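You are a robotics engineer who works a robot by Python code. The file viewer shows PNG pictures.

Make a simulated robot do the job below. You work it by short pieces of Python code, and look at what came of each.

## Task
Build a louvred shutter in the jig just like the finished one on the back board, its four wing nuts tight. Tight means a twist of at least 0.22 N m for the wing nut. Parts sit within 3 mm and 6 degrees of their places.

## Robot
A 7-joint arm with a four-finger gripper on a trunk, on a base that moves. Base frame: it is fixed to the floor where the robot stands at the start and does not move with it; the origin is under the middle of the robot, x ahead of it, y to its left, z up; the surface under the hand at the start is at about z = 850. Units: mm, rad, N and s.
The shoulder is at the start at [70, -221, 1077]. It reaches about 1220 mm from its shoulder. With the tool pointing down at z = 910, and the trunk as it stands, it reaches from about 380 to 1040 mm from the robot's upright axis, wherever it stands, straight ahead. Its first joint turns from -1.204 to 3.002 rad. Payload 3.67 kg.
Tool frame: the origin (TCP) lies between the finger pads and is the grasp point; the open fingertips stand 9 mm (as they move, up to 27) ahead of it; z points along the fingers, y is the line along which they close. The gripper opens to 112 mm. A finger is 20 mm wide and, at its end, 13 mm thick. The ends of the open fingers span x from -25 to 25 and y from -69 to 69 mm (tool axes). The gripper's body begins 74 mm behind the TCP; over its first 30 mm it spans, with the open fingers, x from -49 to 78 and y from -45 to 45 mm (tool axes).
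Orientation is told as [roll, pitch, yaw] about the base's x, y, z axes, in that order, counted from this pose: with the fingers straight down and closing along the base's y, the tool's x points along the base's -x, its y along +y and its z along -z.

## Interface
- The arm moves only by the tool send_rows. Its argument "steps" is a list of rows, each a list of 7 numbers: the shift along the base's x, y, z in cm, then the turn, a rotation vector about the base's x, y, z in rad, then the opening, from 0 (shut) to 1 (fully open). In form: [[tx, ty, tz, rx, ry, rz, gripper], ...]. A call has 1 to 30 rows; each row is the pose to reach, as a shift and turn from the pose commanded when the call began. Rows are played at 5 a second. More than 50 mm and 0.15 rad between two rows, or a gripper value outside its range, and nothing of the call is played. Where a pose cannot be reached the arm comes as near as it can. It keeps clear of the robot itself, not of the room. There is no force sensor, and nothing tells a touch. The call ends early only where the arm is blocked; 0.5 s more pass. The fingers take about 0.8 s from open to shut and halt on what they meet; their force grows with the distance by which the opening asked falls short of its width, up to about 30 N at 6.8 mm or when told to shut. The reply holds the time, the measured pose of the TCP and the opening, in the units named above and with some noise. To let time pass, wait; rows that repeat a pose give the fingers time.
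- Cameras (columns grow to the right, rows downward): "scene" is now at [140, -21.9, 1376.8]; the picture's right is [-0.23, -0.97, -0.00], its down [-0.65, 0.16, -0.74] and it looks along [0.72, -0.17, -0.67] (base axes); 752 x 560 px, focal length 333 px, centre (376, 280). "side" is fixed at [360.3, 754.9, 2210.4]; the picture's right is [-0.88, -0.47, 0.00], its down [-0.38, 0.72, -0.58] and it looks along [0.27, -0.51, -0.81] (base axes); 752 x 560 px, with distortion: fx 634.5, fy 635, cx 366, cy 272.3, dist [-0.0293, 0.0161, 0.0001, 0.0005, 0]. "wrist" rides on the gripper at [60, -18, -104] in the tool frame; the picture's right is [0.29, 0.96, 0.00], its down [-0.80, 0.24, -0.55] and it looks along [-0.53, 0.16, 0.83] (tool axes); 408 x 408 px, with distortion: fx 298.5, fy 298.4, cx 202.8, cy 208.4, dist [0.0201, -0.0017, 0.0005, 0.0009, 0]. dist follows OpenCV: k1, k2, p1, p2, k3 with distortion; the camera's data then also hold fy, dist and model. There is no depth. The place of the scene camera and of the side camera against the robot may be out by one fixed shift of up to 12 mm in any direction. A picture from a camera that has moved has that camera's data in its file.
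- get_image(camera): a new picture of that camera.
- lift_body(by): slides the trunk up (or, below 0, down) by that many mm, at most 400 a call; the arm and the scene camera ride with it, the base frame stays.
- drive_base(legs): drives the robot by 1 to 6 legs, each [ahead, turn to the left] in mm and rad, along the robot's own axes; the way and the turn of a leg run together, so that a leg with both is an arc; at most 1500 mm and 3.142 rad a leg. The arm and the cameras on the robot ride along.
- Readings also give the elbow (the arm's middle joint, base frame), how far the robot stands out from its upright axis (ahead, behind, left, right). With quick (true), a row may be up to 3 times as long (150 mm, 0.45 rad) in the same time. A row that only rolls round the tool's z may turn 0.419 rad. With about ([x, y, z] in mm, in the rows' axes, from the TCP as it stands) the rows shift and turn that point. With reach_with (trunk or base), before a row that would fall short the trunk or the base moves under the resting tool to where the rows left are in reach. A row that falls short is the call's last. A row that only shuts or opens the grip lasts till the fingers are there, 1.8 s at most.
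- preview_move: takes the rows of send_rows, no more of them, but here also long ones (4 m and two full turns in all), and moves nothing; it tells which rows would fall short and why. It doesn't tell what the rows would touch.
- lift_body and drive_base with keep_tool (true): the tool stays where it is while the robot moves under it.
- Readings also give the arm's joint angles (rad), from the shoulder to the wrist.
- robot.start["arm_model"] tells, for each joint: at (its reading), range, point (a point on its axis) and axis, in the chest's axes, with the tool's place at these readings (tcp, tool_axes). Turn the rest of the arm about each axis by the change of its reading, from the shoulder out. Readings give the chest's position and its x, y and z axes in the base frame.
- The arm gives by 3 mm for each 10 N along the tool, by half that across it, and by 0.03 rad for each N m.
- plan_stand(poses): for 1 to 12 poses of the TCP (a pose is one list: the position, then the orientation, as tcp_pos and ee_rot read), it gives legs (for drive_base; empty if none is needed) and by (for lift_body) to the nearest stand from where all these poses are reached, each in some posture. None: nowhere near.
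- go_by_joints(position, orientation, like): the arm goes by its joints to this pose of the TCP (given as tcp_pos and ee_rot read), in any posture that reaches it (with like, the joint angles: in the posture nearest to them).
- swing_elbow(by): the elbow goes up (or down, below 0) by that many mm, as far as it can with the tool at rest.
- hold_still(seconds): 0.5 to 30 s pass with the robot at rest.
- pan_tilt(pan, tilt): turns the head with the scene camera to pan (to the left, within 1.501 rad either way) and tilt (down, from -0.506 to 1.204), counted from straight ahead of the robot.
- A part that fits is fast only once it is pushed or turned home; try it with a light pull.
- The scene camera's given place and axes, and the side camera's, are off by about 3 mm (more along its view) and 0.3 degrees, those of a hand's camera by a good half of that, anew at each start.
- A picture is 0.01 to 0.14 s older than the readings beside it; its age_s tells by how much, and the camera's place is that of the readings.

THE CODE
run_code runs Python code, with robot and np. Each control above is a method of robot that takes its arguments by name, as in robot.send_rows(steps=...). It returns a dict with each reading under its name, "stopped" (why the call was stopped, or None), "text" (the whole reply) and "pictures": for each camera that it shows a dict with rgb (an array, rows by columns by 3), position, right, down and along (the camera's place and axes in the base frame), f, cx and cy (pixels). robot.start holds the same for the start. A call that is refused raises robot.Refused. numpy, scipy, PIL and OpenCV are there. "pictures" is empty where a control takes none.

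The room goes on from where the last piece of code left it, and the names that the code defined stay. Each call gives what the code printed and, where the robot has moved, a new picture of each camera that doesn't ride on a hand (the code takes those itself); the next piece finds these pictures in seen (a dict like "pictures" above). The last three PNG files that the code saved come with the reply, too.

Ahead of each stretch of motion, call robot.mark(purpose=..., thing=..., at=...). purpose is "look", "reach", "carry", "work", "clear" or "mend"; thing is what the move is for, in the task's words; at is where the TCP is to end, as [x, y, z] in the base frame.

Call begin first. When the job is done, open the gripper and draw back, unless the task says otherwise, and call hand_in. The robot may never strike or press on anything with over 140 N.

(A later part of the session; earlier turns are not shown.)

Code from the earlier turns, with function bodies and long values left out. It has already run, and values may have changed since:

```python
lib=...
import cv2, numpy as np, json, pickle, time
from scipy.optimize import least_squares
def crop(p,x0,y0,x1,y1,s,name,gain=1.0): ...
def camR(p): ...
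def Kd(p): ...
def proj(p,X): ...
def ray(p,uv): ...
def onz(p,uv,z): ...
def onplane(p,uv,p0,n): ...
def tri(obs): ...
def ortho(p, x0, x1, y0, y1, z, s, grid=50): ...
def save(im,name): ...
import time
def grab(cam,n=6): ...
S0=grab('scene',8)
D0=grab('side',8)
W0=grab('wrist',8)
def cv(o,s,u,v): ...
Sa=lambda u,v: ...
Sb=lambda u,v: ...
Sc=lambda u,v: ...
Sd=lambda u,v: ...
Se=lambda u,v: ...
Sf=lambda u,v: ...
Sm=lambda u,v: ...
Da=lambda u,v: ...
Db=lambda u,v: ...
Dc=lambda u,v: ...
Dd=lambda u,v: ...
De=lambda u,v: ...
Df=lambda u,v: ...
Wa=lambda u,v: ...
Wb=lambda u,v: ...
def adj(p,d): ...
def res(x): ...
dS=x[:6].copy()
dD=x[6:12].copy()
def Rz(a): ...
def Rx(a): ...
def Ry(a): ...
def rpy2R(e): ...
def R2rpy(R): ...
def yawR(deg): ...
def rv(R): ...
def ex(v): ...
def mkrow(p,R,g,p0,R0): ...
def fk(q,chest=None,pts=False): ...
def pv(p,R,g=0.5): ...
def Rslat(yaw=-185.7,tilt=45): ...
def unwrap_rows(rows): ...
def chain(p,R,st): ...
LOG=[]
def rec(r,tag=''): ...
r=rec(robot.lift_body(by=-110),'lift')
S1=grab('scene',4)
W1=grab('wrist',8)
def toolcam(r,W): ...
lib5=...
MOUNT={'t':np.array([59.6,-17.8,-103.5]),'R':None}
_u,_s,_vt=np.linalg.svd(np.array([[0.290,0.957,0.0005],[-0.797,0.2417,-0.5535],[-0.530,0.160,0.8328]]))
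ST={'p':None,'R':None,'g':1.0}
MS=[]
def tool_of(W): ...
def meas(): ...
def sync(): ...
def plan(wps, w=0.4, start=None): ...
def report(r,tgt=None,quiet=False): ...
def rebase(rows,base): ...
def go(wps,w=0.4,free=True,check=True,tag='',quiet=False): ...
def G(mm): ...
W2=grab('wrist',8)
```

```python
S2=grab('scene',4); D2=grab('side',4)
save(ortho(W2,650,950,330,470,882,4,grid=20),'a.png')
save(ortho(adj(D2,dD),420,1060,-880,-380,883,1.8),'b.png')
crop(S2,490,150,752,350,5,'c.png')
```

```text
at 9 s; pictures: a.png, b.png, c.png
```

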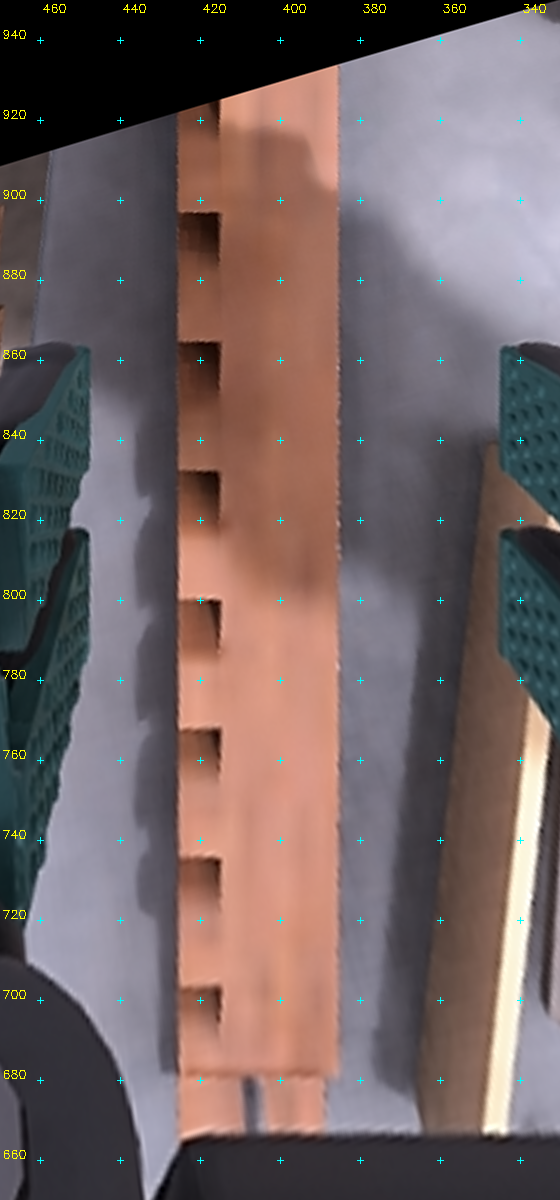

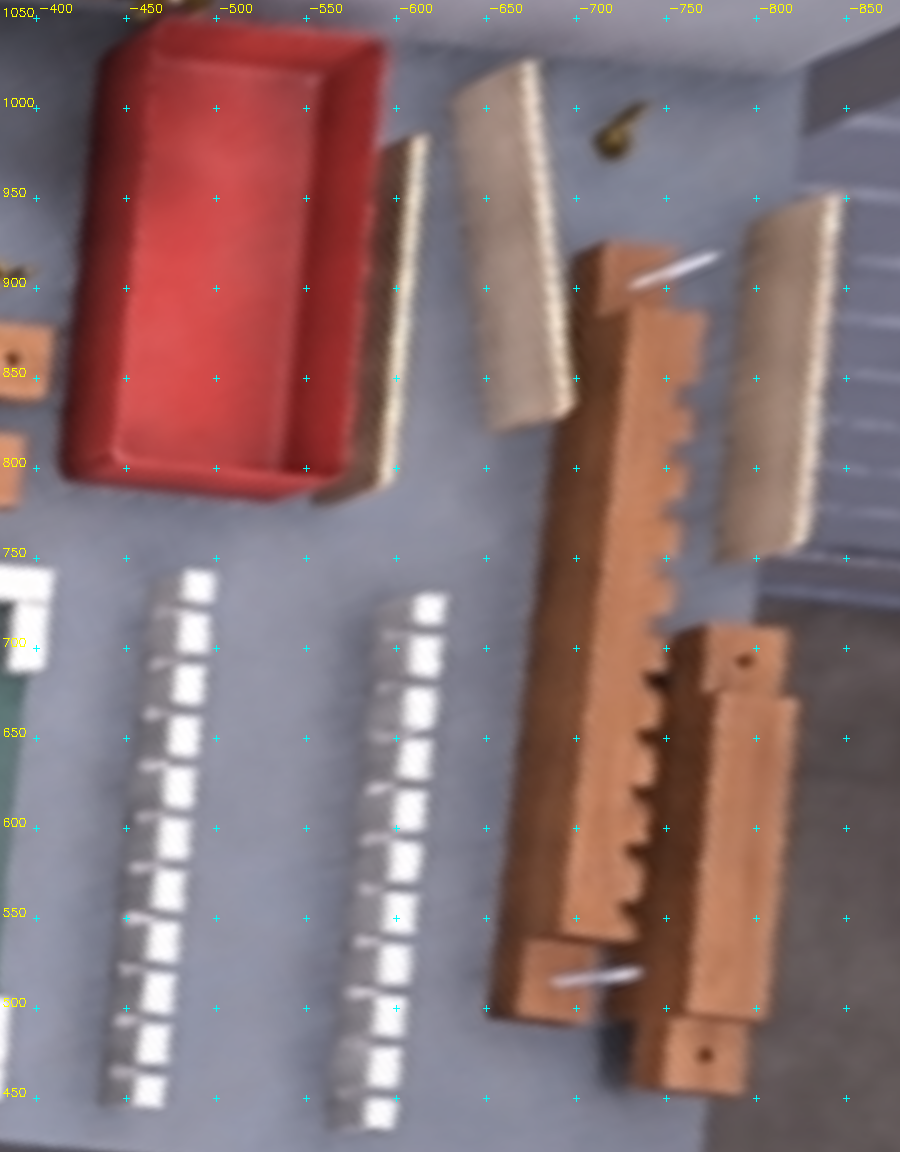

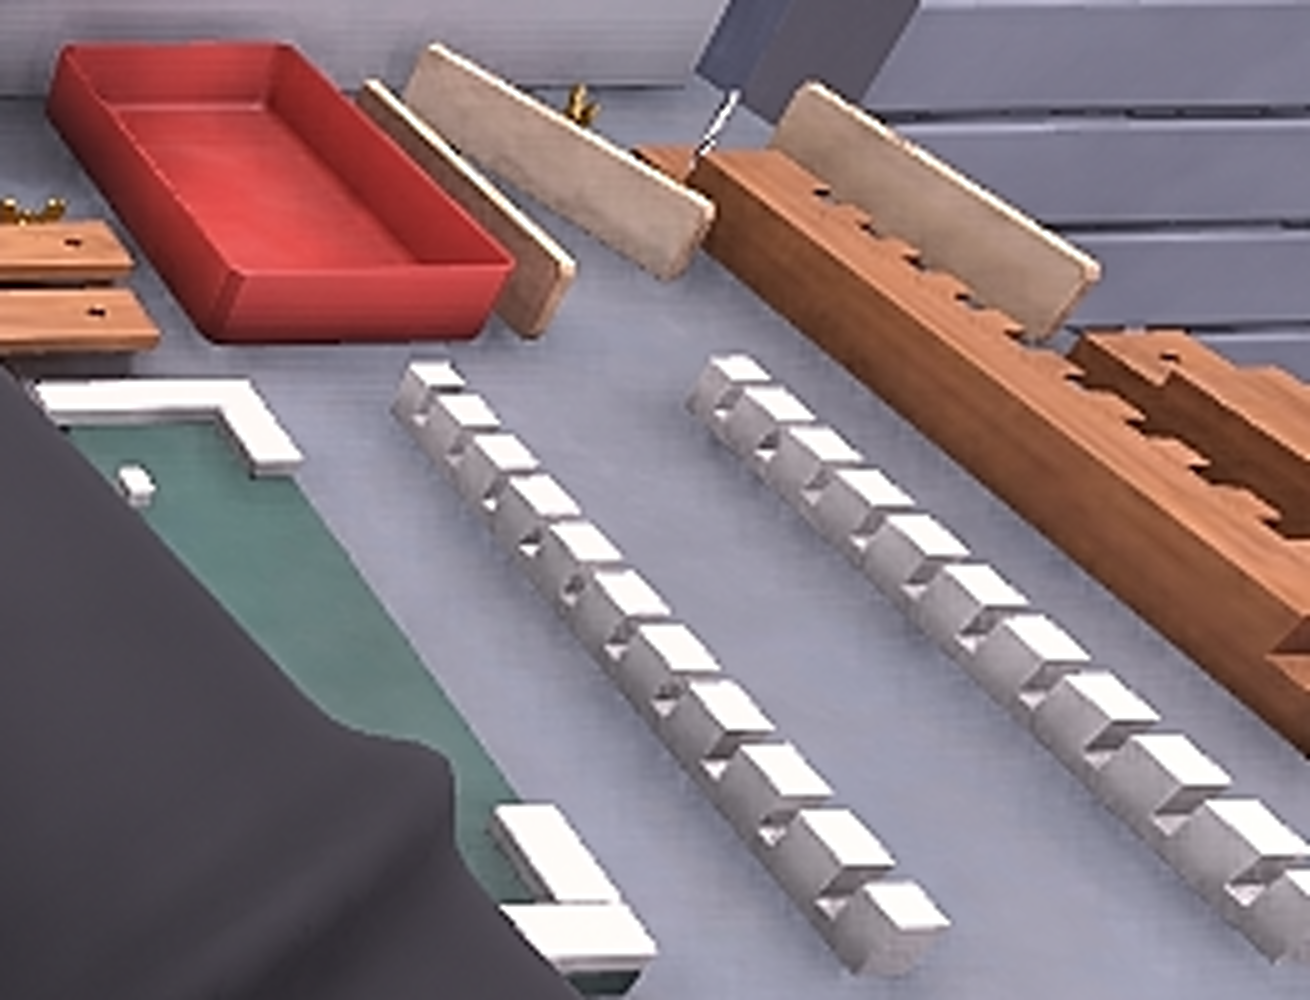

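```python
save(ortho(adj(D0,dD),520,1100,20,460,888,1.9),'a.png')
save(ortho(W0,520,1000,20,460,888,2.2),'b.png')
crop(W1,120,20,360,320,4,'c.png')
```

```text
at 9 s; pictures: a.png, b.png, c.png
```

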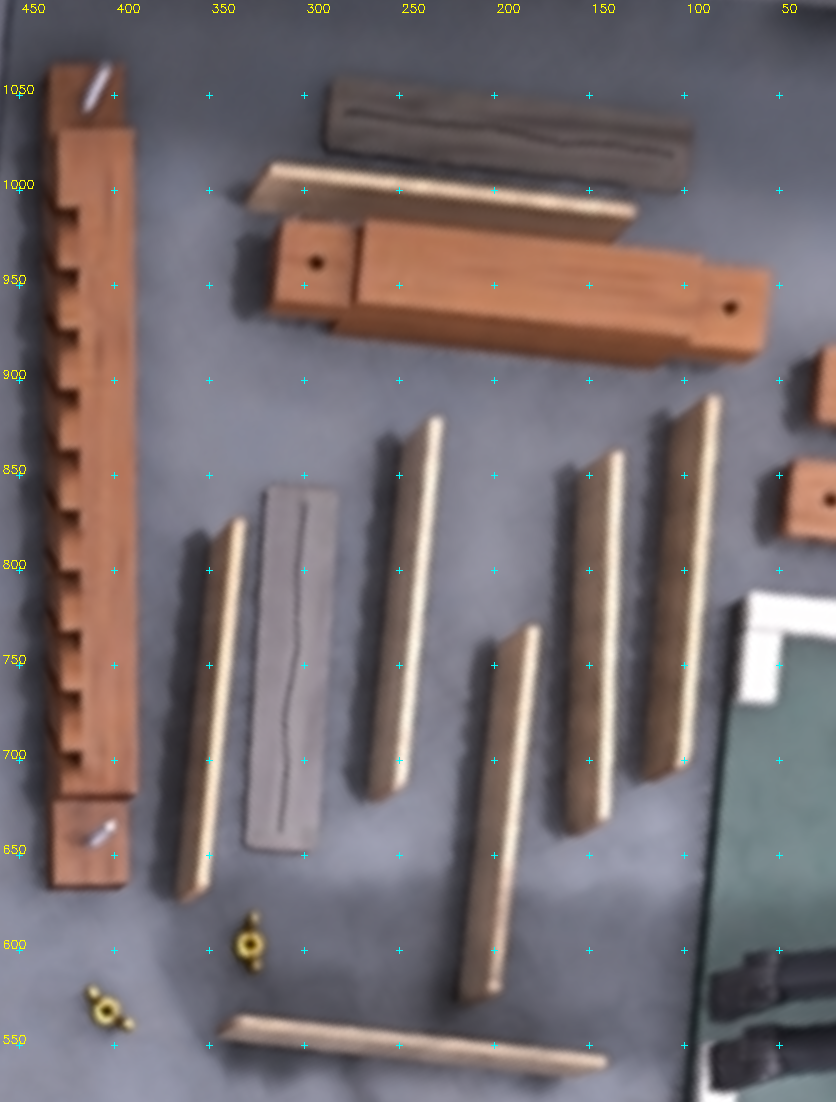

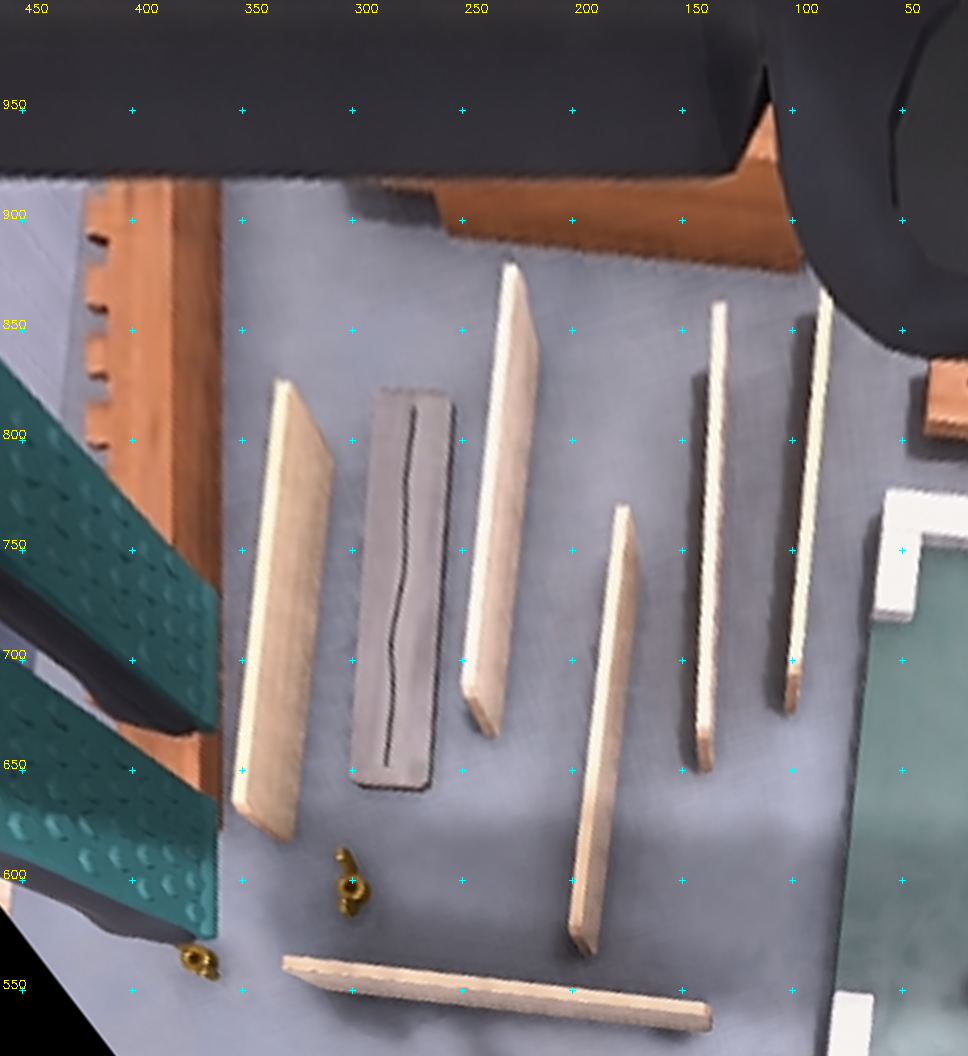

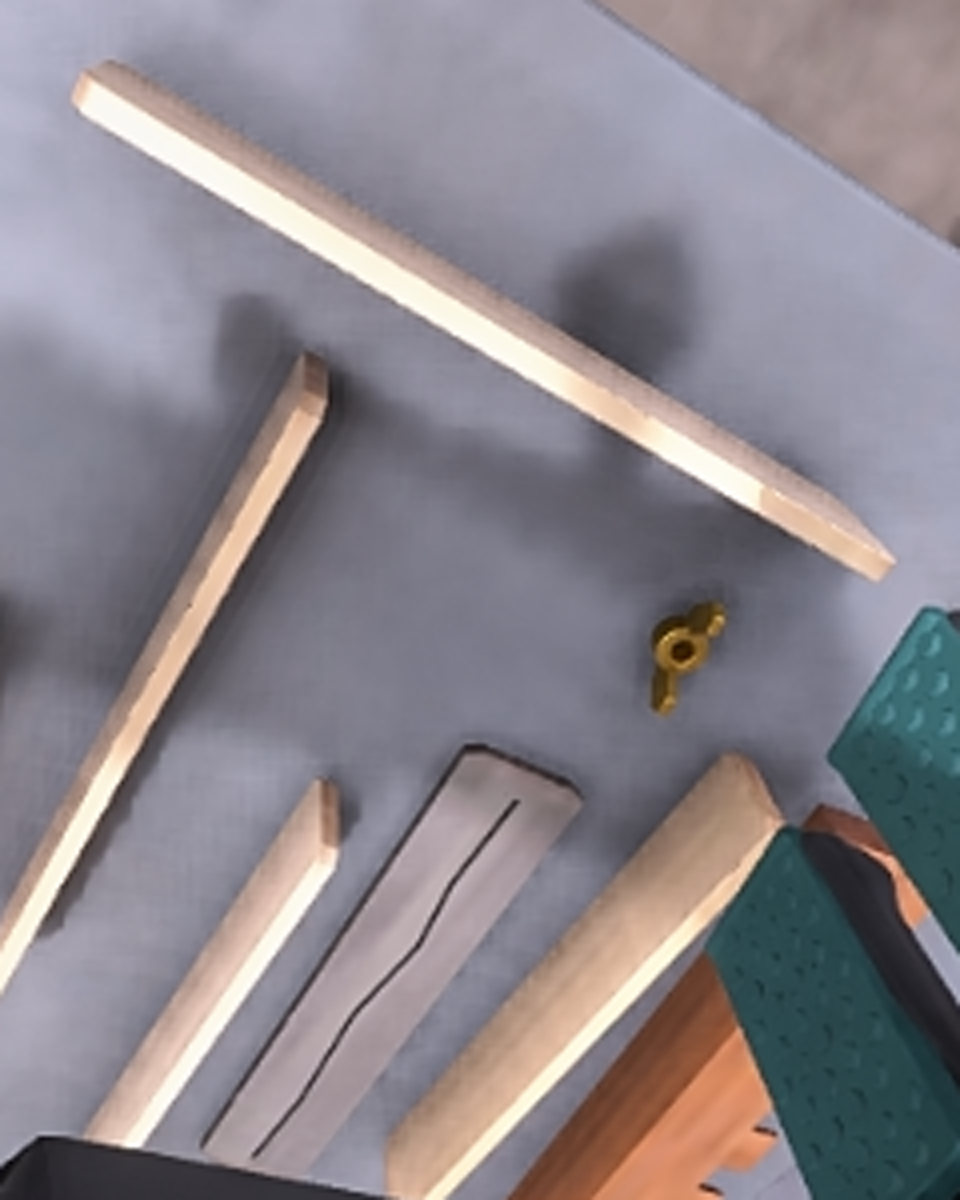

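```python
lib6 = r'''
from scipy.ndimage import map_coordinates, gaussian_filter
def box_edges(lo,hi,skip=(),ch=0):
    E=[]
    for ax in range(3):
        o=[i for i in range(3) if i!=ax]
        for a in (0,1):
            for b in (0,1):
                A=np.zeros(3);A[o[0]]=(lo,hi)[a][o[0]];A[o[1]]=(lo,hi)[b][o[1]];B=A.copy();A[ax]=lo[ax]+ch;B[ax]=hi[ax]-ch
                tags={'uvw'[o[0]]+'-+'[a],'uvw'[o[1]]+'-+'[b]}
                if any(set(s.split())<=tags for s in skip): continue
                E.append((A,B))
    return E
def geom(kind,P):
    # returns boxes, edges in the part's own frame (u along, v across, w up from its underside)
    Bx=[];E=[]
    def add(lo,hi,skip=(),ch=0): Bx.append((np.array(lo,float),np.array(hi,float))); E.extend(box_edges(lo,hi,skip,ch))
    if kind in('stileF','stileN'):
        s=1 if kind=='stileF' else -1
        L,W,H,lp,hl=P['stL']/2,P['stW']/2,P['stH'],P['stB']/2,P['stHl']
        add([-L,-W,0],[L,W,hl],skip=('w+ v-','w+ v+'))
        add([-lp,-W,hl],[lp,W,H],skip=('w- v-','w- v+','w+ v'+('+' if s>0 else '-')))
        for e in(-1,1):
            for v in(-W,W): E.append((np.array([e*lp,v,hl]),np.array([e*L,v,hl])))
        for k in range(10):
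            u=P['slU']+(k-4.5)*P['slP']
            E.append((np.array([u,s*(W-P['slD']+1),H]),np.array([u,s*(W-1),H])))
            E.append((np.array([u-5,s*(W-P['slD']),H]),np.array([u-1,s*(W-P['slD']),H])))
            E.append((np.array([u+1,s*W,H]),np.array([u+17,s*W,H])))
        E.append((np.array([-lp,s*W,H]),np.array([P['slU']-4.5*P['slP']-14,s*W,H])))
    elif kind=='rail':
        L,W,B=P['rL']/2,P['rW']/2,P['rB']/2
        add([-B,-W,0],[B,W,P['rH']],skip=('u- v-','u- v+','u+ v-','u+ v+'))
        add([B,-W,P['rT0']],[L,W,P['rT1']],skip=('u- v-','u- v+'))
        add([-L,-W,P['rT0']],[-B,W,P['rT1']],skip=('u+ v-','u+ v+'))
    elif kind=='slat':
        L,W,H=P['sL']/2,P['sT']/2,P['sH']; c=3
        Bx.append((np.array([-L+c,-W,0]),np.array([L-c,W,H]))); Bx.append((np.array([-L,-W,c]),np.array([L,W,H-c])))
        for v in(-W,W):
            for w in(0,H): E.append((np.array([-L+c+1,v,w]),np.array([L-c-1,v,w])))
            for u in(-L,L): E.append((np.array([u,v,c+1]),np.array([u,v,H-c-1])))
    elif kind=='cover': add([-P['cL']/2,-P['cW']/2,0],[P['cL']/2,P['cW']/2,P['cT']],skip=('w-',))
    elif kind=='strap': add([-P['hA'],-P['hW']/2,0],[P['hB'],P['hW']/2,P['hT']],skip=('w-','u+'))
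    elif kind=='jig':
        # u along the stiles (to the robot's left), v towards the robot, w from the table
        for a in(-1,1):
            for b in(-1,1):
                def ad(u0,u1,v0,v1,skip):
                    sk=[' '.join((t[0]+{'i':'-','o':'+'}[t[1]] if (a if t[0]=='u' else b)>0 else t[0]+{'i':'+','o':'-'}[t[1]]) if t[1] in 'io' else t for t in s.split()) for s in skip]
                    add([min(a*u0,a*u1),min(b*v0,b*v1),P['jB']],[max(a*u0,a*u1),max(b*v0,b*v1),P['jH']],skip=sk)
                ad(P['jU1'],P['jUo'],P['jVi'],P['jVo'],('w-',))
                ad(P['jUi'],P['jUo'],P['jV1'],P['jVi'],('w-','vo'))
                ad(P['bU0'],P['bU1'],P['bV0'],P['bV1'],('w-',))
        add([-P['jUo'],-P['jVo'],0],[P['jUo'],P['jVo'],P['jB']],skip=('w-','u- v-','u- v+','u+ v-','u+ v+'))
    return Bx,E
def opose(n,P):
    R=Rz(np.radians(P[n+'.a']))@Ry(np.radians(P.get(n+'.p',0)))@Rx(np.radians(P.get(n+'.r',0)))
    z=P['tz']+P.get(n+'.z',0)+P.get(n+'.sx',0)
    z+=P['tx']*(P[n+'.x']-620)/1000+P['ty']*(P[n+'.y']+170)/1000
    return R,np.array([P[n+'.x'],P[n+'.y'],z])
def camfix(view,P):
    p=view['p']; k=view['k']
    d=np.array([P.get(k+str(i),0) for i in range(6)])
    if k=='W':
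        _,Rt=tool_of(p); d=np.r_[Rt@d[:3],Rt@d[3:]/1000]
    else: d=np.r_[d[:3],d[3:]/1000]
    return adj(p,d)
def occluded(C,X,boxes,eps=0.4):
    occ=np.zeros(len(X),bool)
    for R,t,lo,hi in boxes:
        o=(C-t)@R; x=(X-t)@R; d=x-o; d=np.where(np.abs(d)<1e-9,1e-9,d)
        t0=(lo+0.05-o)/d; t1=(hi-0.05-o)/d
        tn=np.minimum(t0,t1).max(1); tf=np.maximum(t0,t1).min(1)
        L=np.linalg.norm(d,axis=1)
        occ|=(tn<tf)&(tn<1-eps/L)&(tf>0)
    return occ
def world_geom(objs,P):
    boxes=[];edges={}
    for n,kind in objs.items():
        R,t=opose(n,P); Bx,E=geom(kind,P)
        boxes+= [(R,t,lo,hi) for lo,hi in Bx]
        edges[n]=np.array(E)@R.T+t
    return boxes,edges
def robotmask(view):
    im=view['p']['rgb']
    if 'mask' in view: return view['mask']
    m=np.zeros(im.shape[:2],np.uint8)
    if view['k']=='W':
        g=gaussian_filter(im.astype(np.float32),(1,1,0))
        teal=(g[...,1]>1.45*g[...,0]+4)&(g[...,2]>1.35*g[...,0])
        dark=(g.max(2)<78)&(np.abs(g[...,0]-g[...,2])<22)
        m=cv2.morphologyEx((teal|dark).astype(np.uint8),cv2.MORPH_OPEN,np.ones((4,4),np.uint8))
        cv2.fillPoly(m,[np.array([[0,270],[30,254],[80,258],[116,285],[120,312],[131,301],[345,340],[358,350],[375,323],[408,322],[408,408],[0,408]])],1)
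    for poly in view.get('poly',[]): cv2.fillPoly(m,[np.array(poly,np.int32)],1)
    m=cv2.dilate(m,np.ones((7,7),np.uint8)); view['mask']=m>0
    return view['mask']
def find_edges(view,objs,P,use=None,srch=2.5,step=2.5,thr=9,sep=2.6):
    cam=camfix(view,P); boxes,edges=world_geom(objs,P); im=view['p']['rgb'].astype(np.float32); Hh,Ww=im.shape[:2]
    mask=robotmask(view); items=[]
    for n,E in edges.items():
        for ei,(A,B) in enumerate(E):
            c=(np.array([A,B])-cam['position'])@camR(cam).T
            if c[:,2].max()<20: continue
            ss=np.linspace(0,1,41); X=A+ss[:,None]*(B-A); ok=((X-cam['position'])@camR(cam).T)[:,2]>20
            uv=proj(cam,X); ok&=(uv[:,0]>-60)&(uv[:,0]<Ww+60)&(uv[:,1]>-60)&(uv[:,1]<Hh+60)
            if ok.sum()<2: continue
            s=ss[ok]; al=np.r_[0,np.cumsum(np.linalg.norm(np.diff(uv[ok],axis=0),axis=1))]
            if al[-1]<3: continue
            m=max(1,int((al[-1]-2)/step)); s=np.interp(1+(np.arange(m)+.5)*(al[-1]-2)/m,al,s)
            for si in s: items.append((n,ei,si,A+si*(B-A),(B-A)/np.linalg.norm(B-A)))
    if not items: return []
    X=np.array([i[3] for i in items]); T=np.array([i[4] for i in items])
    uv=proj(cam,X); tg=proj(cam,X+T*0.5)-uv; tg/=np.linalg.norm(tg,axis=1,keepdims=True)+1e-9; nr=np.c_[-tg[:,1],tg[:,0]]
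    ok=(uv[:,0]>5)&(uv[:,0]<Ww-6)&(uv[:,1]>5)&(uv[:,1]<Hh-6)
    ok[ok]&=~occluded(cam['position'],X[ok],boxes)
    idx=np.where(ok)[0]
    if len(idx)==0: return []
    from scipy.spatial import cKDTree
    tree=cKDTree(uv[idx]); out=[]
    offs=np.arange(-srch-1.5,srch+1.51,0.25)
    for i in idx:
        if use is not None and items[i][0] not in use: continue
        if mask[int(round(uv[i,1])),int(round(uv[i,0]))]: continue
        bad=False
        for j in tree.query_ball_point(uv[i],sep+step/2):
            j=idx[j]
            if items[j][:2]!=items[i][:2]:
                d=uv[j]-uv[i]
                if abs(d@tg[i])<=step/2+0.2 and 0.15<abs(d@nr[i])<sep and abs(tg[i]@tg[j])>0.8: bad=True;break
        if bad: continue
        pts=uv[i]+offs[None,:,None]*nr[i]+np.array([-1,0,1])[:,None,None]*tg[i]
        prof=np.stack([map_coordinates(im[...,c],[pts[...,1],pts[...,0]],order=1,mode='nearest').mean(0) for c in range(3)],1)
        g=(prof[4:]-prof[:-4]); o=offs[2:-2]; gm=np.linalg.norm(g,axis=1)/np.sqrt(3)
        wgt=gm*np.exp(-0.5*(o/(srch*0.9))**2)*(np.abs(o)<=srch); k=int(np.argmax(wgt))
        while 0<k<len(gm)-1 and max(gm[k-1],gm[k+1])>gm[k]: k+=1 if gm[k+1]>gm[k-1] else -1
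        if gm[k]<thr or abs(o[k])>srch: continue
        gp=g@g[k]/np.linalg.norm(g[k])/np.sqrt(3); a=k;b=k
        while a>0 and gp[a-1]>0.45*gm[k] and k-a<7: a-=1
        while b<len(gm)-1 and gp[b+1]>0.45*gm[k] and b-k<7: b+=1
        w=gp[a:b+1]-0.45*gm[k]; d=float((w*o[a:b+1]).sum()/w.sum())
        out.append((items[i][0],items[i][1],items[i][2],uv[i]+d*nr[i],nr[i],gm[k]))
    return out
def fit(views,P,free,iters=(2.5,2.0,1.5),use=None,extra=None,verbose=True,sig=0.45):
    # views: dicts with p,k,objs; free: name -> (prior mean or None, sigma)
    P=dict(P); names=list(free); mu=np.array([P.get(n,0) if free[n][0] is None else free[n][0] for n in names],float); sg=np.array([free[n][1] for n in names],float)
    for sr in iters:
        obs=[]
        for v in views:
            o=find_edges(v,v['objs'],P,use=v.get('use',use),srch=sr); v['obs']=o; grp={}
            for n in set(a[0] for a in o):
                oo=[a for a in o if a[0]==n]; ei=np.array([a[1] for a in oo]); cnt=np.bincount(ei)[ei]
                grp[n]=(ei,np.array([a[2] for a in oo]),np.array([a[3] for a in oo]),np.array([a[4] for a in oo]),np.minimum(1,np.sqrt(8/cnt)))
            obs.append(grp)
        def res(x,raw=False):
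            Q=dict(P); Q.update(zip(names,x)); r=[]; ws=[]; cache={}
            for v,grp in zip(views,obs):
                cam=camfix(v,Q); XX=[];UU=[];NN=[]
                for n,(ei,s,uv,nr,w) in grp.items():
                    if n not in cache:
                        R,t=opose(n,Q); kind=v['objs'][n]
                        if kind not in cache: cache[kind]=np.array(geom(kind,Q)[1])
                        cache[n]=cache[kind]@R.T+t
                    E=cache[n][ei]; XX.append(E[:,0]+s[:,None]*(E[:,1]-E[:,0])); UU.append(uv); NN.append(nr); ws.append(w)
                if XX: r.append(((proj(cam,np.vstack(XX))-np.vstack(UU))*np.vstack(NN)).sum(1))
                else: r.append(np.zeros(0))
            if raw: return r
            r=np.concatenate(r)/sig; r=np.sign(r)*np.sqrt(np.log1p(r*r))*np.concatenate(ws)
            return np.r_[r,(x-mu)/sg,extra(Q) if extra else []]
        sol=least_squares(res,np.array([P.get(n,0) for n in names],float),x_scale='jac',max_nfev=8,diff_step=None)
        P.update(zip(names,sol.x))
    sd=np.sqrt(np.diag(np.linalg.pinv(sol.jac.T@sol.jac)))
    if verbose:
        print('views:',[(len(r),round(float(np.median(np.abs(r))),2) if len(r) else 0) for r in res(sol.x,True)])
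        print(', '.join('%s %.2f±%.2f'%(n,P[n],s) for n,s in zip(names,sd)))
    return P
def overlay(view,P,box=None,s=3,name='a.png',objs=None,dots=True,gain=1.0):
    cam=camfix(view,P); im=view['p']['rgb']; Hh,Ww=im.shape[:2]; x0,y0,x1,y1=box or (0,0,Ww,Hh)
    c=cv2.resize(im[y0:y1,x0:x1].astype(np.float32)*gain,None,fx=s,fy=s,interpolation=cv2.INTER_CUBIC); c=np.ascontiguousarray(np.clip(c,0,255).astype(np.uint8))
    boxes,edges=world_geom(objs or view['objs'],P)
    for n,E in edges.items():
        for A,B in E:
            m=max(3,int(np.linalg.norm(B-A)/1.0)); X=A+np.linspace(0,1,m)[:,None]*(B-A)
            ok=(((X-cam['position'])@camR(cam).T)[:,2]>20); ok[ok]&=~occluded(cam['position'],X[ok],boxes)
            uv=(proj(cam,X)-[x0,y0]+.5)*s-.5
            ok&=(np.abs(uv)<5000).all(1)
            for i in range(m-1):
                if ok[i] and ok[i+1]: cv2.line(c,tuple(int(a) for a in np.round(uv[i]*8)),tuple(int(a) for a in np.round(uv[i+1]*8)),(0,255,0),1,cv2.LINE_AA,3)
    if dots:
        for o in view.get('obs',[]):
            q=(o[3]-[x0,y0]+.5)*s-.5; cv2.circle(c,tuple(int(a) for a in np.round(q)),1,(0,0,255),-1)
    if name: save(c,name)
    return c
'''
open('lib6.py','w').write(lib6); exec(lib6)
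P=dict(tz=850,tx=0,ty=0,stL=440,stW=40,stH=33.5,stB=352,stHl=16,slU=-7,slP=32,slD=10.5,rL=260,rW=44,rB=180,rH=41,rT0=16,rT1=33.5,sL=197,sT=6,sH=38,cL=440,cW=40,cT=8,hA=130,hB=160,hW=32,hT=3,
 jB=10,jH=18,jUo=240,jVo=150,jUi=221,jVi=130,jU1=150,jV1=90,bU0=164,bU1=174,bV0=74,bV1=89.5)
def setp(n,x,y,a,z=None):
    P[n+'.x']=x;P[n+'.y']=y;P[n+'.a']=a
    if z is not None: P[n+'.z']=z
OB={'jig':'jig','stF':'stileF','stN':'stileN','rl':'rail','rr':'rail','c1':'cover','c2':'cover'}
setp('jig',621.6,-168.7,84.25); setp('stF',858.5,406.5,0.1); setp('stN',713.3,-732,-6.4); setp('rl',952.2,182.4,83.8); setp('rr',583.9,-782.5,-5.7)
setp('c1',823.5,-184.1,84.3,13); setp('c2',884.5,-200.1,84.3,13)
for n,v in dict(a=(728.7,344.2,-5.5),b=(782.4,240,-5.5),c=(674,189.2,-6),d=(764.8,138.7,-2.3),e=(793.7,92.1,-4.6),f=(551.8,239.2,83.8),g=(1000.3,221.3,83.3),h=(885,-599,-6),i=(926,-680.5,5.8),j=(852,-829,-5.2)).items():
    setp('s'+n,*v); OB['s'+n]='slat'
for i in range(6):
    m=1 if i<3 else 1000
    P['S'+str(i)]=dS[i]*m; P['T'+str(i)]=dS[i]*m; P['D'+str(i)]=dD[i]*m; P['W'+str(i)]=0
V={'S0':dict(p=S0,k='S',objs=OB,poly=[[(30,0),(150,0),(160,100),(235,190),(235,250),(205,250),(170,190),(110,190),(130,260),(60,262),(40,120)],[(610,0),(752,0),(752,560),(615,560),(640,300)]]),
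   'S1':dict(p=S1,k='T',objs=OB,poly=[[(30,0),(150,0),(160,100),(235,190),(235,250),(205,250),(170,190),(110,190),(130,260),(60,262),(40,120)],[(610,0),(752,0),(752,560),(615,560),(632,300),(635,190)]]),
   'S2':dict(p=S2,k='T',objs=OB,poly=[[(0,0),(330,0),(390,100),(470,175),(560,295),(700,400),(752,560),(500,560),(445,380),(350,260),(290,155),(240,115),(125,110),(152,195),(80,200),(0,60)]]),
   'D0':dict(p=D0,k='D',objs=OB,poly=[[(575,60),(620,70),(720,250),(660,290),(575,130),(485,270),(502,320),(470,320),(445,370),(412,365),(418,290),(432,250),(520,120)]]),
   'D2':dict(p=D2,k='D',objs=OB,poly=[[(185,350),(215,330),(370,258),(460,240),(640,275),(640,335),(460,300),(380,305),(245,365),(260,405),(225,435),(200,420)]]),
   'W0':dict(p=W0,k='W',objs=OB),'W1':dict(p=W1,k='W',objs=OB),'W2':dict(p=W2,k='W',objs=OB)}
overlay(V['W0'],P,(0,0,408,340),3,'a.png'); overlay(V['W2'],P,(0,0,408,340),3,'b.png'); overlay(V['S2'],P,(480,150,752,360),4.5,'c.png')
```

```text
at 9 s; pictures: a.png, b.png, c.png
```

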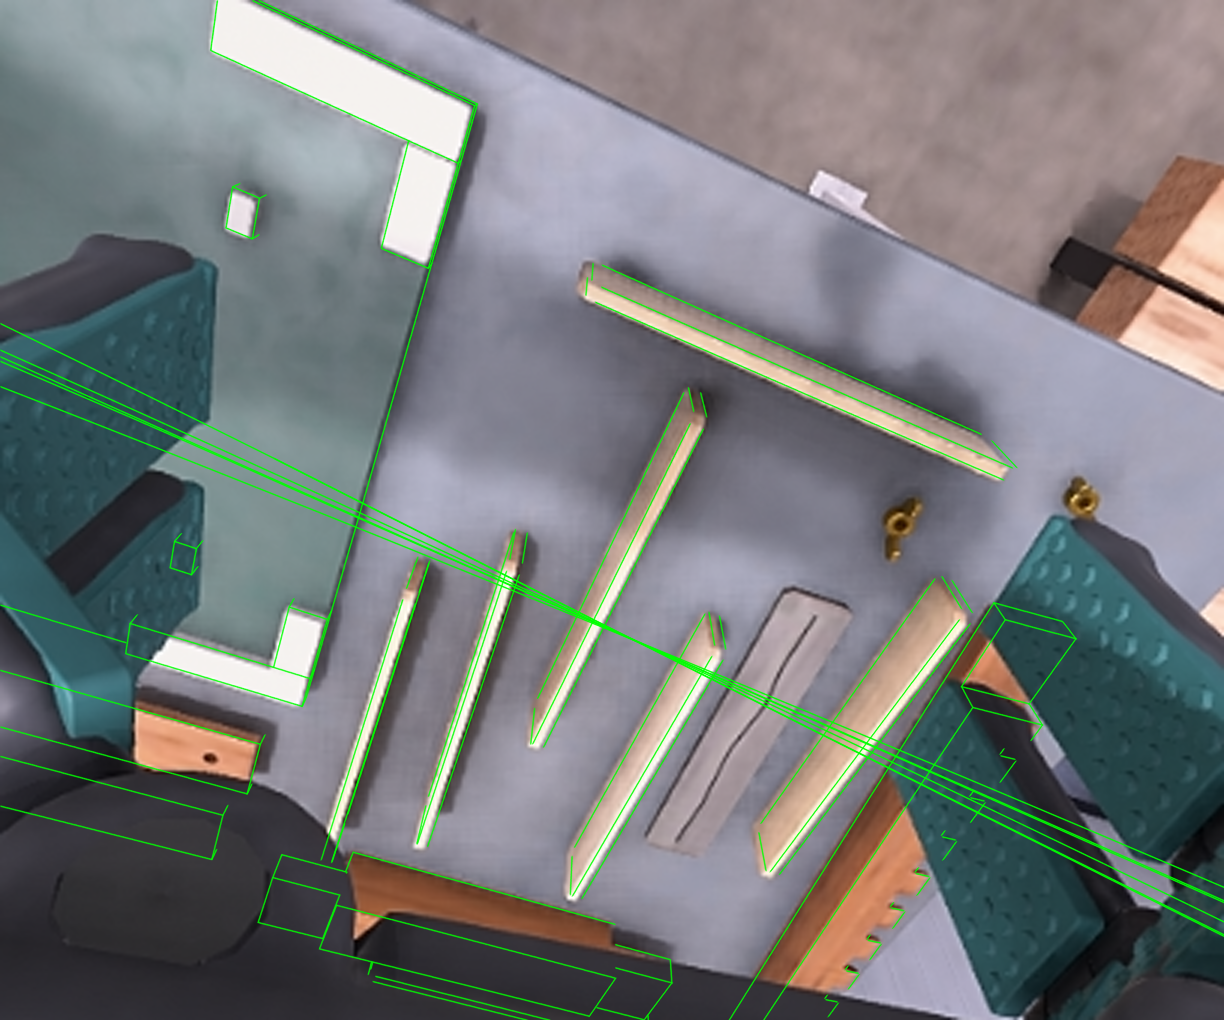

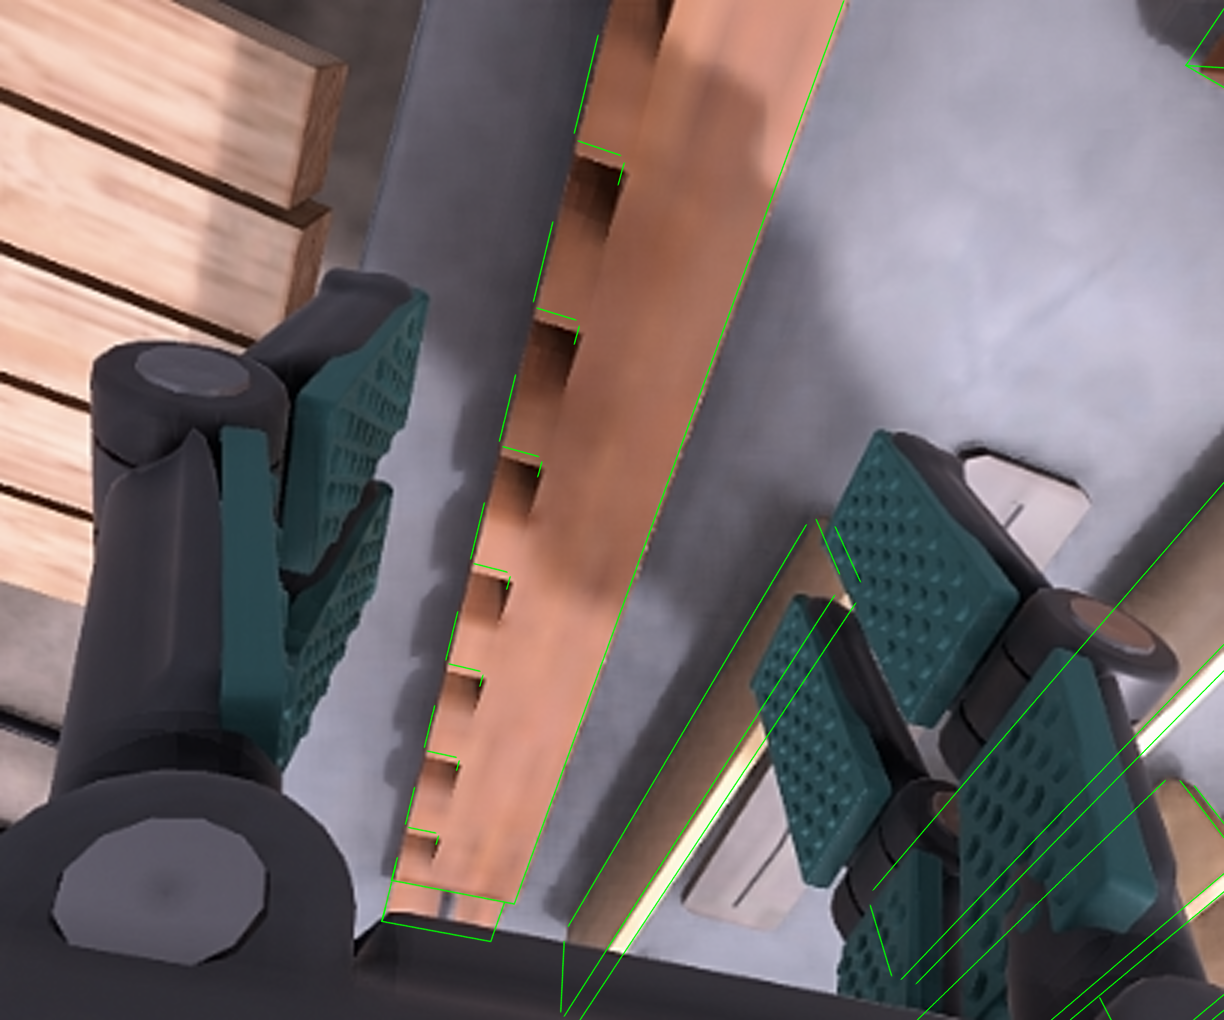

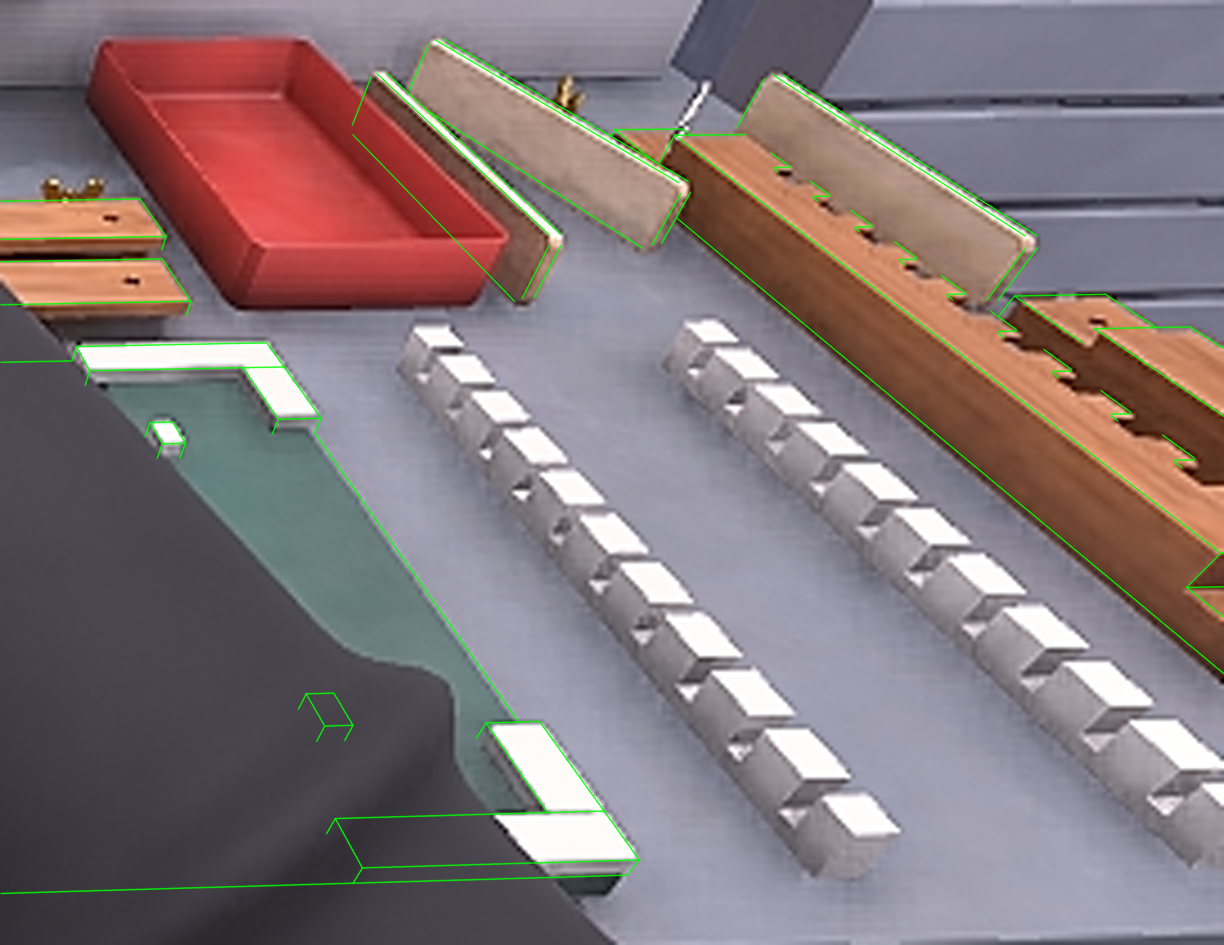

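```python
lib=lib.replace("r2=x*x+y*y\n","r2=np.minimum(x*x+y*y,3.0)\n"); open('lib.py','w').write(lib); exec(lib)
P['slU']=-9
t0=time.time()
free={}
for n in OB:
    free[n+'.x']=(None,5);free[n+'.y']=(None,5);free[n+'.a']=(None,2)
for k in 'tz stL stW stH stB stHl slU slP slD rL rW rB rH rT0 rT1 sL sT sH cL cW c1.z c2.z jB jH jUo jVo jUi jVi jU1 jV1 bU0 bU1 bV0 bV1'.split(): free[k]=(None,3)
for i in range(6):
    for c in 'STD': free[c+str(i)]=(None,4)
    free['W'+str(i)]=(0,1.5 if i<3 else 2.5)
ext=lambda Q:[(Q['S'+str(i)]-Q['T'+str(i)])/0.7 for i in range(6)]
P=fit(list(V.values()),P,free,extra=ext); print(time.time()-t0)
overlay(V['W1'],P,(0,0,408,340),3,'a.png'); overlay(V['W2'],P,(0,0,408,340),3,'b.png'); overlay(V['S1'],P,(280,190,630,365),3.6,'c.png')
```

```text
views: [(1459, 0.12), (1529, 0.13), (1300, 0.11), (1030, 0.14), (867, 0.11), (931, 0.15), (838, 0.12), (289, 0.14)]
jig.x 620.95±0.51, jig.y -168.22±0.47, jig.a 84.10±0.06, stF.x 859.16±0.25, stF.y 404.91±0.20, stF.a 0.10±0.07, stN.x 709.85±1.11, stN.y -729.06±1.06, stN.a -6.74±0.10, rl.x 951.52±0.38, rl.y 180.38±0.39, rl.a 83.58±0.11, rr.x 580.25±1.18, rr.y -779.89±1.16, rr.a -5.91±0.17, c1.x 821.97±0.63, c1.y -183.85±0.54, c1.a 84.03±0.09, c2.x 881.94±0.67, c2.y -200.11±0.63, c2.a 84.11±0.11, sa.x 730.59±0.20, sa.y 341.97±0.08, sa.a -5.95±0.09, sb.x 783.41±0.31, sb.y 237.94±0.15, sb.a -5.92±0.10, sc.x 673.97±0.22, sc.y 188.36±0.15, sc.a -6.50±0.08, sd.x 764.94±0.55, sd.y 137.11±0.21, sd.a -2.25±0.10, se.x 794.57±0.64, se.y 90.68±0.26, se.a -4.98±0.11, sf.x 552.02±0.21, sf.y 236.04±0.25, sf.a 83.49±0.08, sg.x 998.98±0.95, sg.y 219.32±0.74, sg.a 82.75±0.64, sh.x 882.25±1.57, sh.y -597.81±1.05, sh.a -5.96±0.36, si.x 928.09±1.50, si.y -681.56±1.08, si.a 5.18±0.41, sj.x 847.31±1.39, sj.y -825.13±1.27, sj.a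 -5.58±0.29, tz 849.55±1.22, stL 438.12±0.56, stW 39.86±0.13, stH 34.83±0.13, stB 350.40±0.49, stHl 16.89±0.14, slU -9.26±0.22, slP 31.90±0.06, slD 10.60±0.16, rL 258.03±0.57, rW 43.42±0.27, rB 177.63±0.77, rH 42.70±0.22, rT0 18.04±0.31, rT1 34.64±0.22, sL 196.48±0.30, sT 5.76±0.05, sH 38.60±0.13, cL 437.35±0.56, cW 40.10±0.28, c1.z 14.67±0.34, c2.z 14.86±0.36, jB 10.91±0.25, jH 20.28±0.19, jUo 238.72±0.25, jVo 149.58±0.18, jUi 219.76±0.25, jVi 130.22±0.16, jU1 149.54±0.22, jV1 91.83±0.16, bU0 163.57±0.26, bU1 172.82±0.25, bV0 73.91±0.28, bV1 88.83±0.28, S0 1.79±0.66, T0 1.63±0.58, D0 0.83±1.54, W0 0.67±0.32, S1 4.73±0.72, T1 4.88±0.63, D1 -1.04±0.98, W1 1.43±0.24, S2 -12.51±1.23, T2 -12.21±1.20, D2 -10.87±1.77, W2 -0.42±1.17, S3 -1.95±0.35, T3 -1.89±0.27, D3 -2.61±0.74, W3 2.26±0.57, S4 -0.02±0.57, T4 -0.41±0.49, D4 -3.69±1.02, W4 -0.35±0.64, S5 -4.98±1.04, T5 -5.02±1.03, D5 -3.79±1.04, W5 0.90±1.02
32.12804174423218
at 9 s; pictures: a.png, b.png, c.png
```

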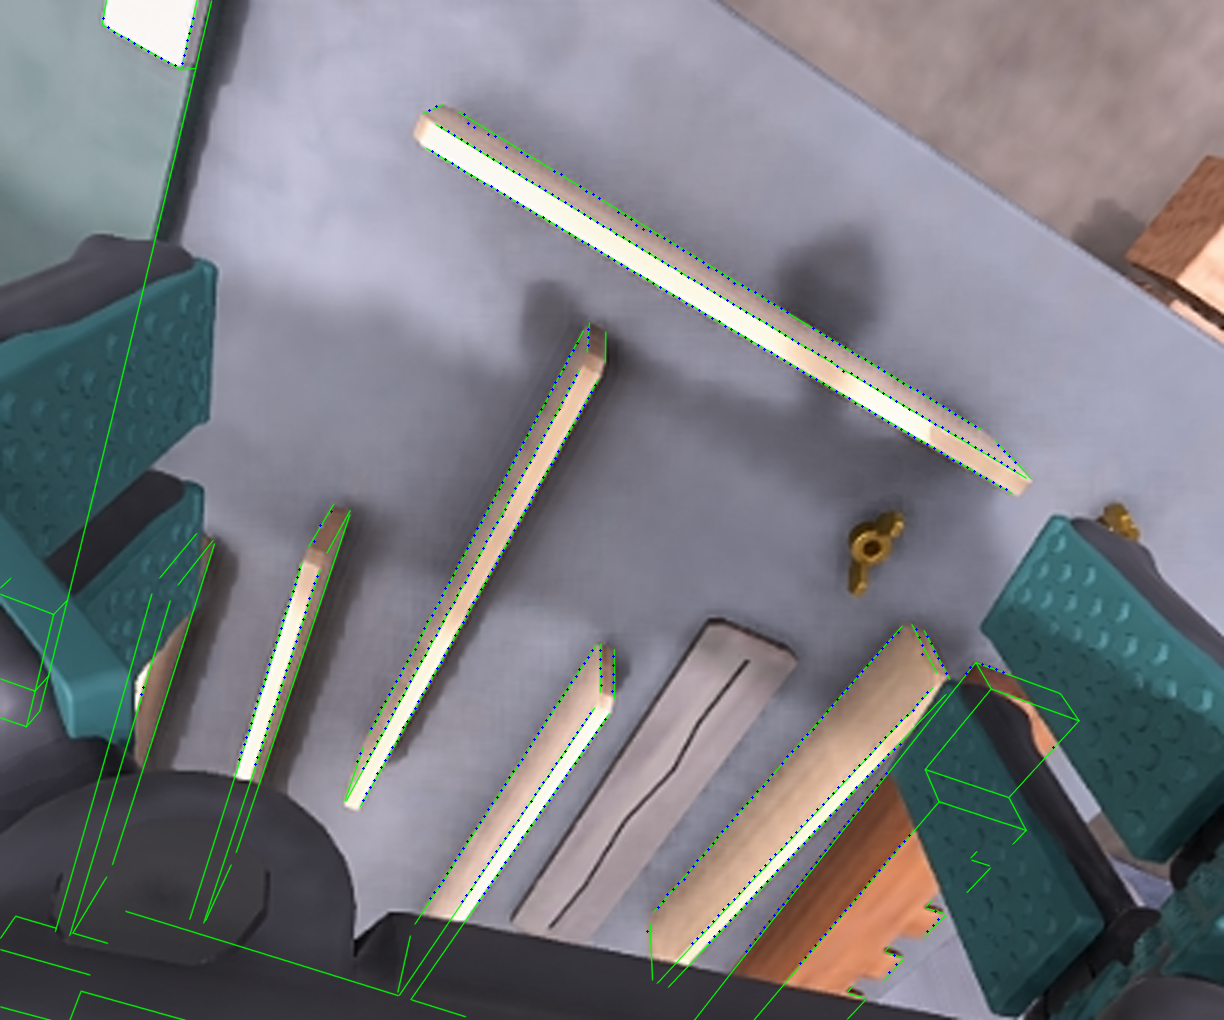

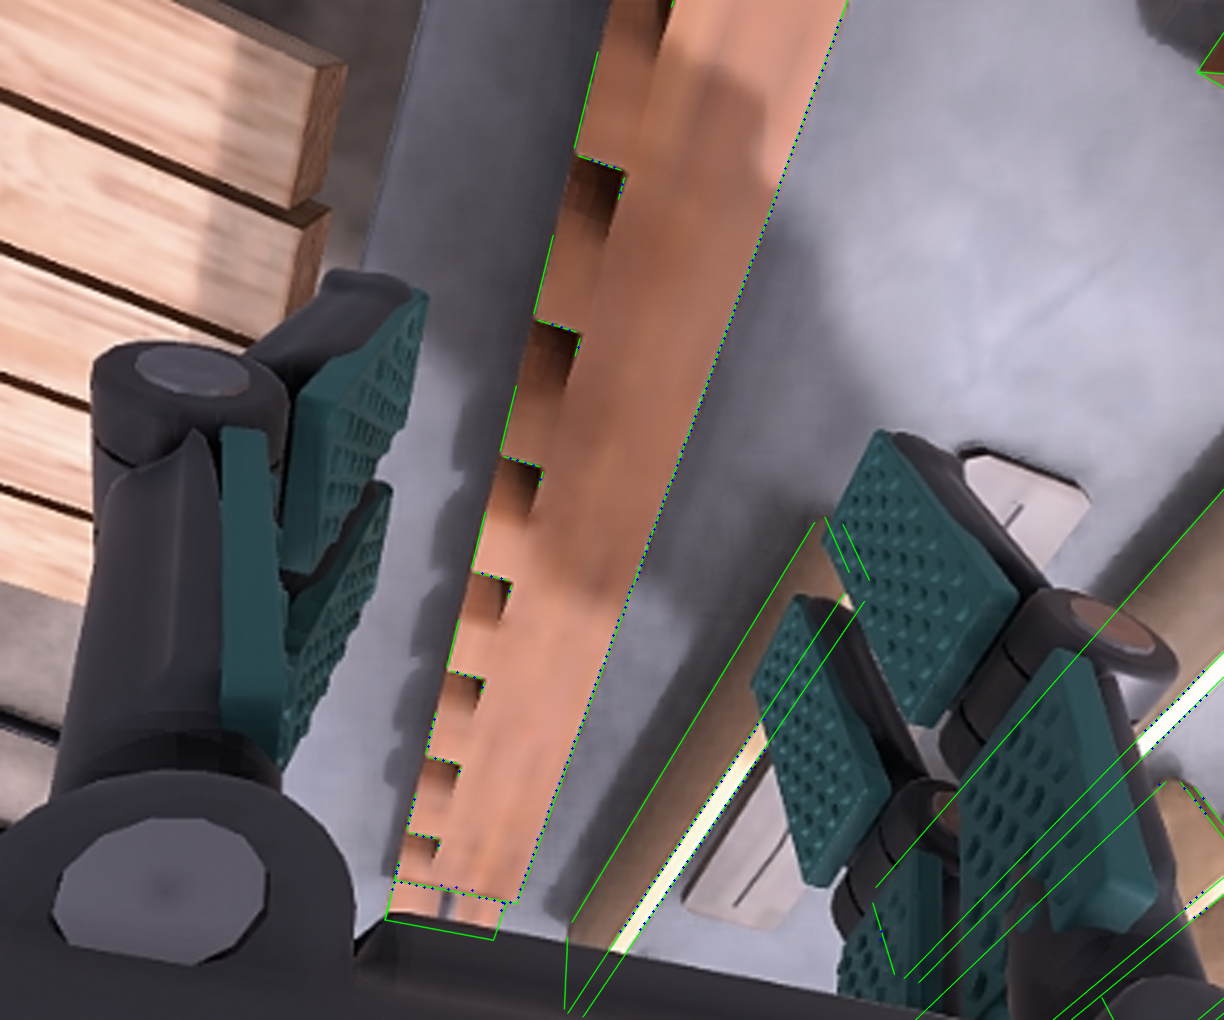

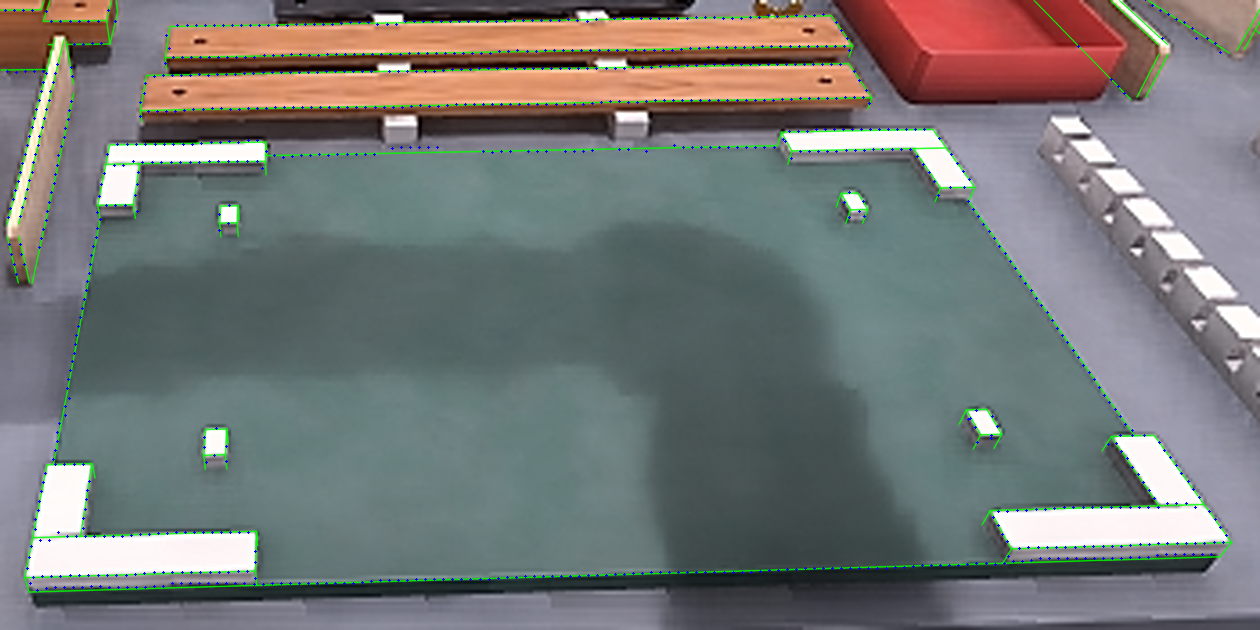

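```python
def toolview(W,P):
    # camera in my tool frame
    cam=camfix(dict(p=W,k='W'),P); p,R=tool_of(W); q=dict(cam); q['position']=R.T@(cam['position']-p)
    for k in('right','down','along'): q[k]=R.T@cam[k]
    return q
for W,op,L,Rr in ((W0,111.9,[(178,222),(174,348),(169,404)],[(882,430),(820,523),(790,568),(742,641)]),(W2,66.3,[(357,248),(338,353),(326,408)],[(735,360),(686,450),(666,497),(626,570)])):
    q=toolview(W,P)
    print(op,onplane(q,[cv((0,0),2.5,*u) for u in L],[0,-op/2,0],[0,1,0]),onplane(q,[cv((0,0),2.5,*u) for u in Rr],[0,op/2,0],[0,1,0]))
print([ (rpy2R(e).T@(W['position']-p)) for p,e,W in MS])
```

```text
111.9 [[ 23.01 -55.95  11.83]
 [  2.56 -55.95  12.94]
 [ -7.34 -55.95  12.03]] [[ 25.75  55.95   3.9 ]
 [  6.86  55.95   4.31]
 [ -3.55  55.95   4.56]
 [-22.43  55.95   4.87]]
66.3 [[ 20.09 -33.15  36.15]
 [ -0.65 -33.15  36.29]
 [-11.42 -33.15  33.18]] [[ 26.45  33.15  15.37]
 [  7.71  33.15  17.17]
 [ -1.95  33.15  15.8 ]
 [-21.44  33.15  17.67]]
[array([  59.53,  -17.7 , -102.82])]
at 9 s; pictures: none, as the robot has not moved
```

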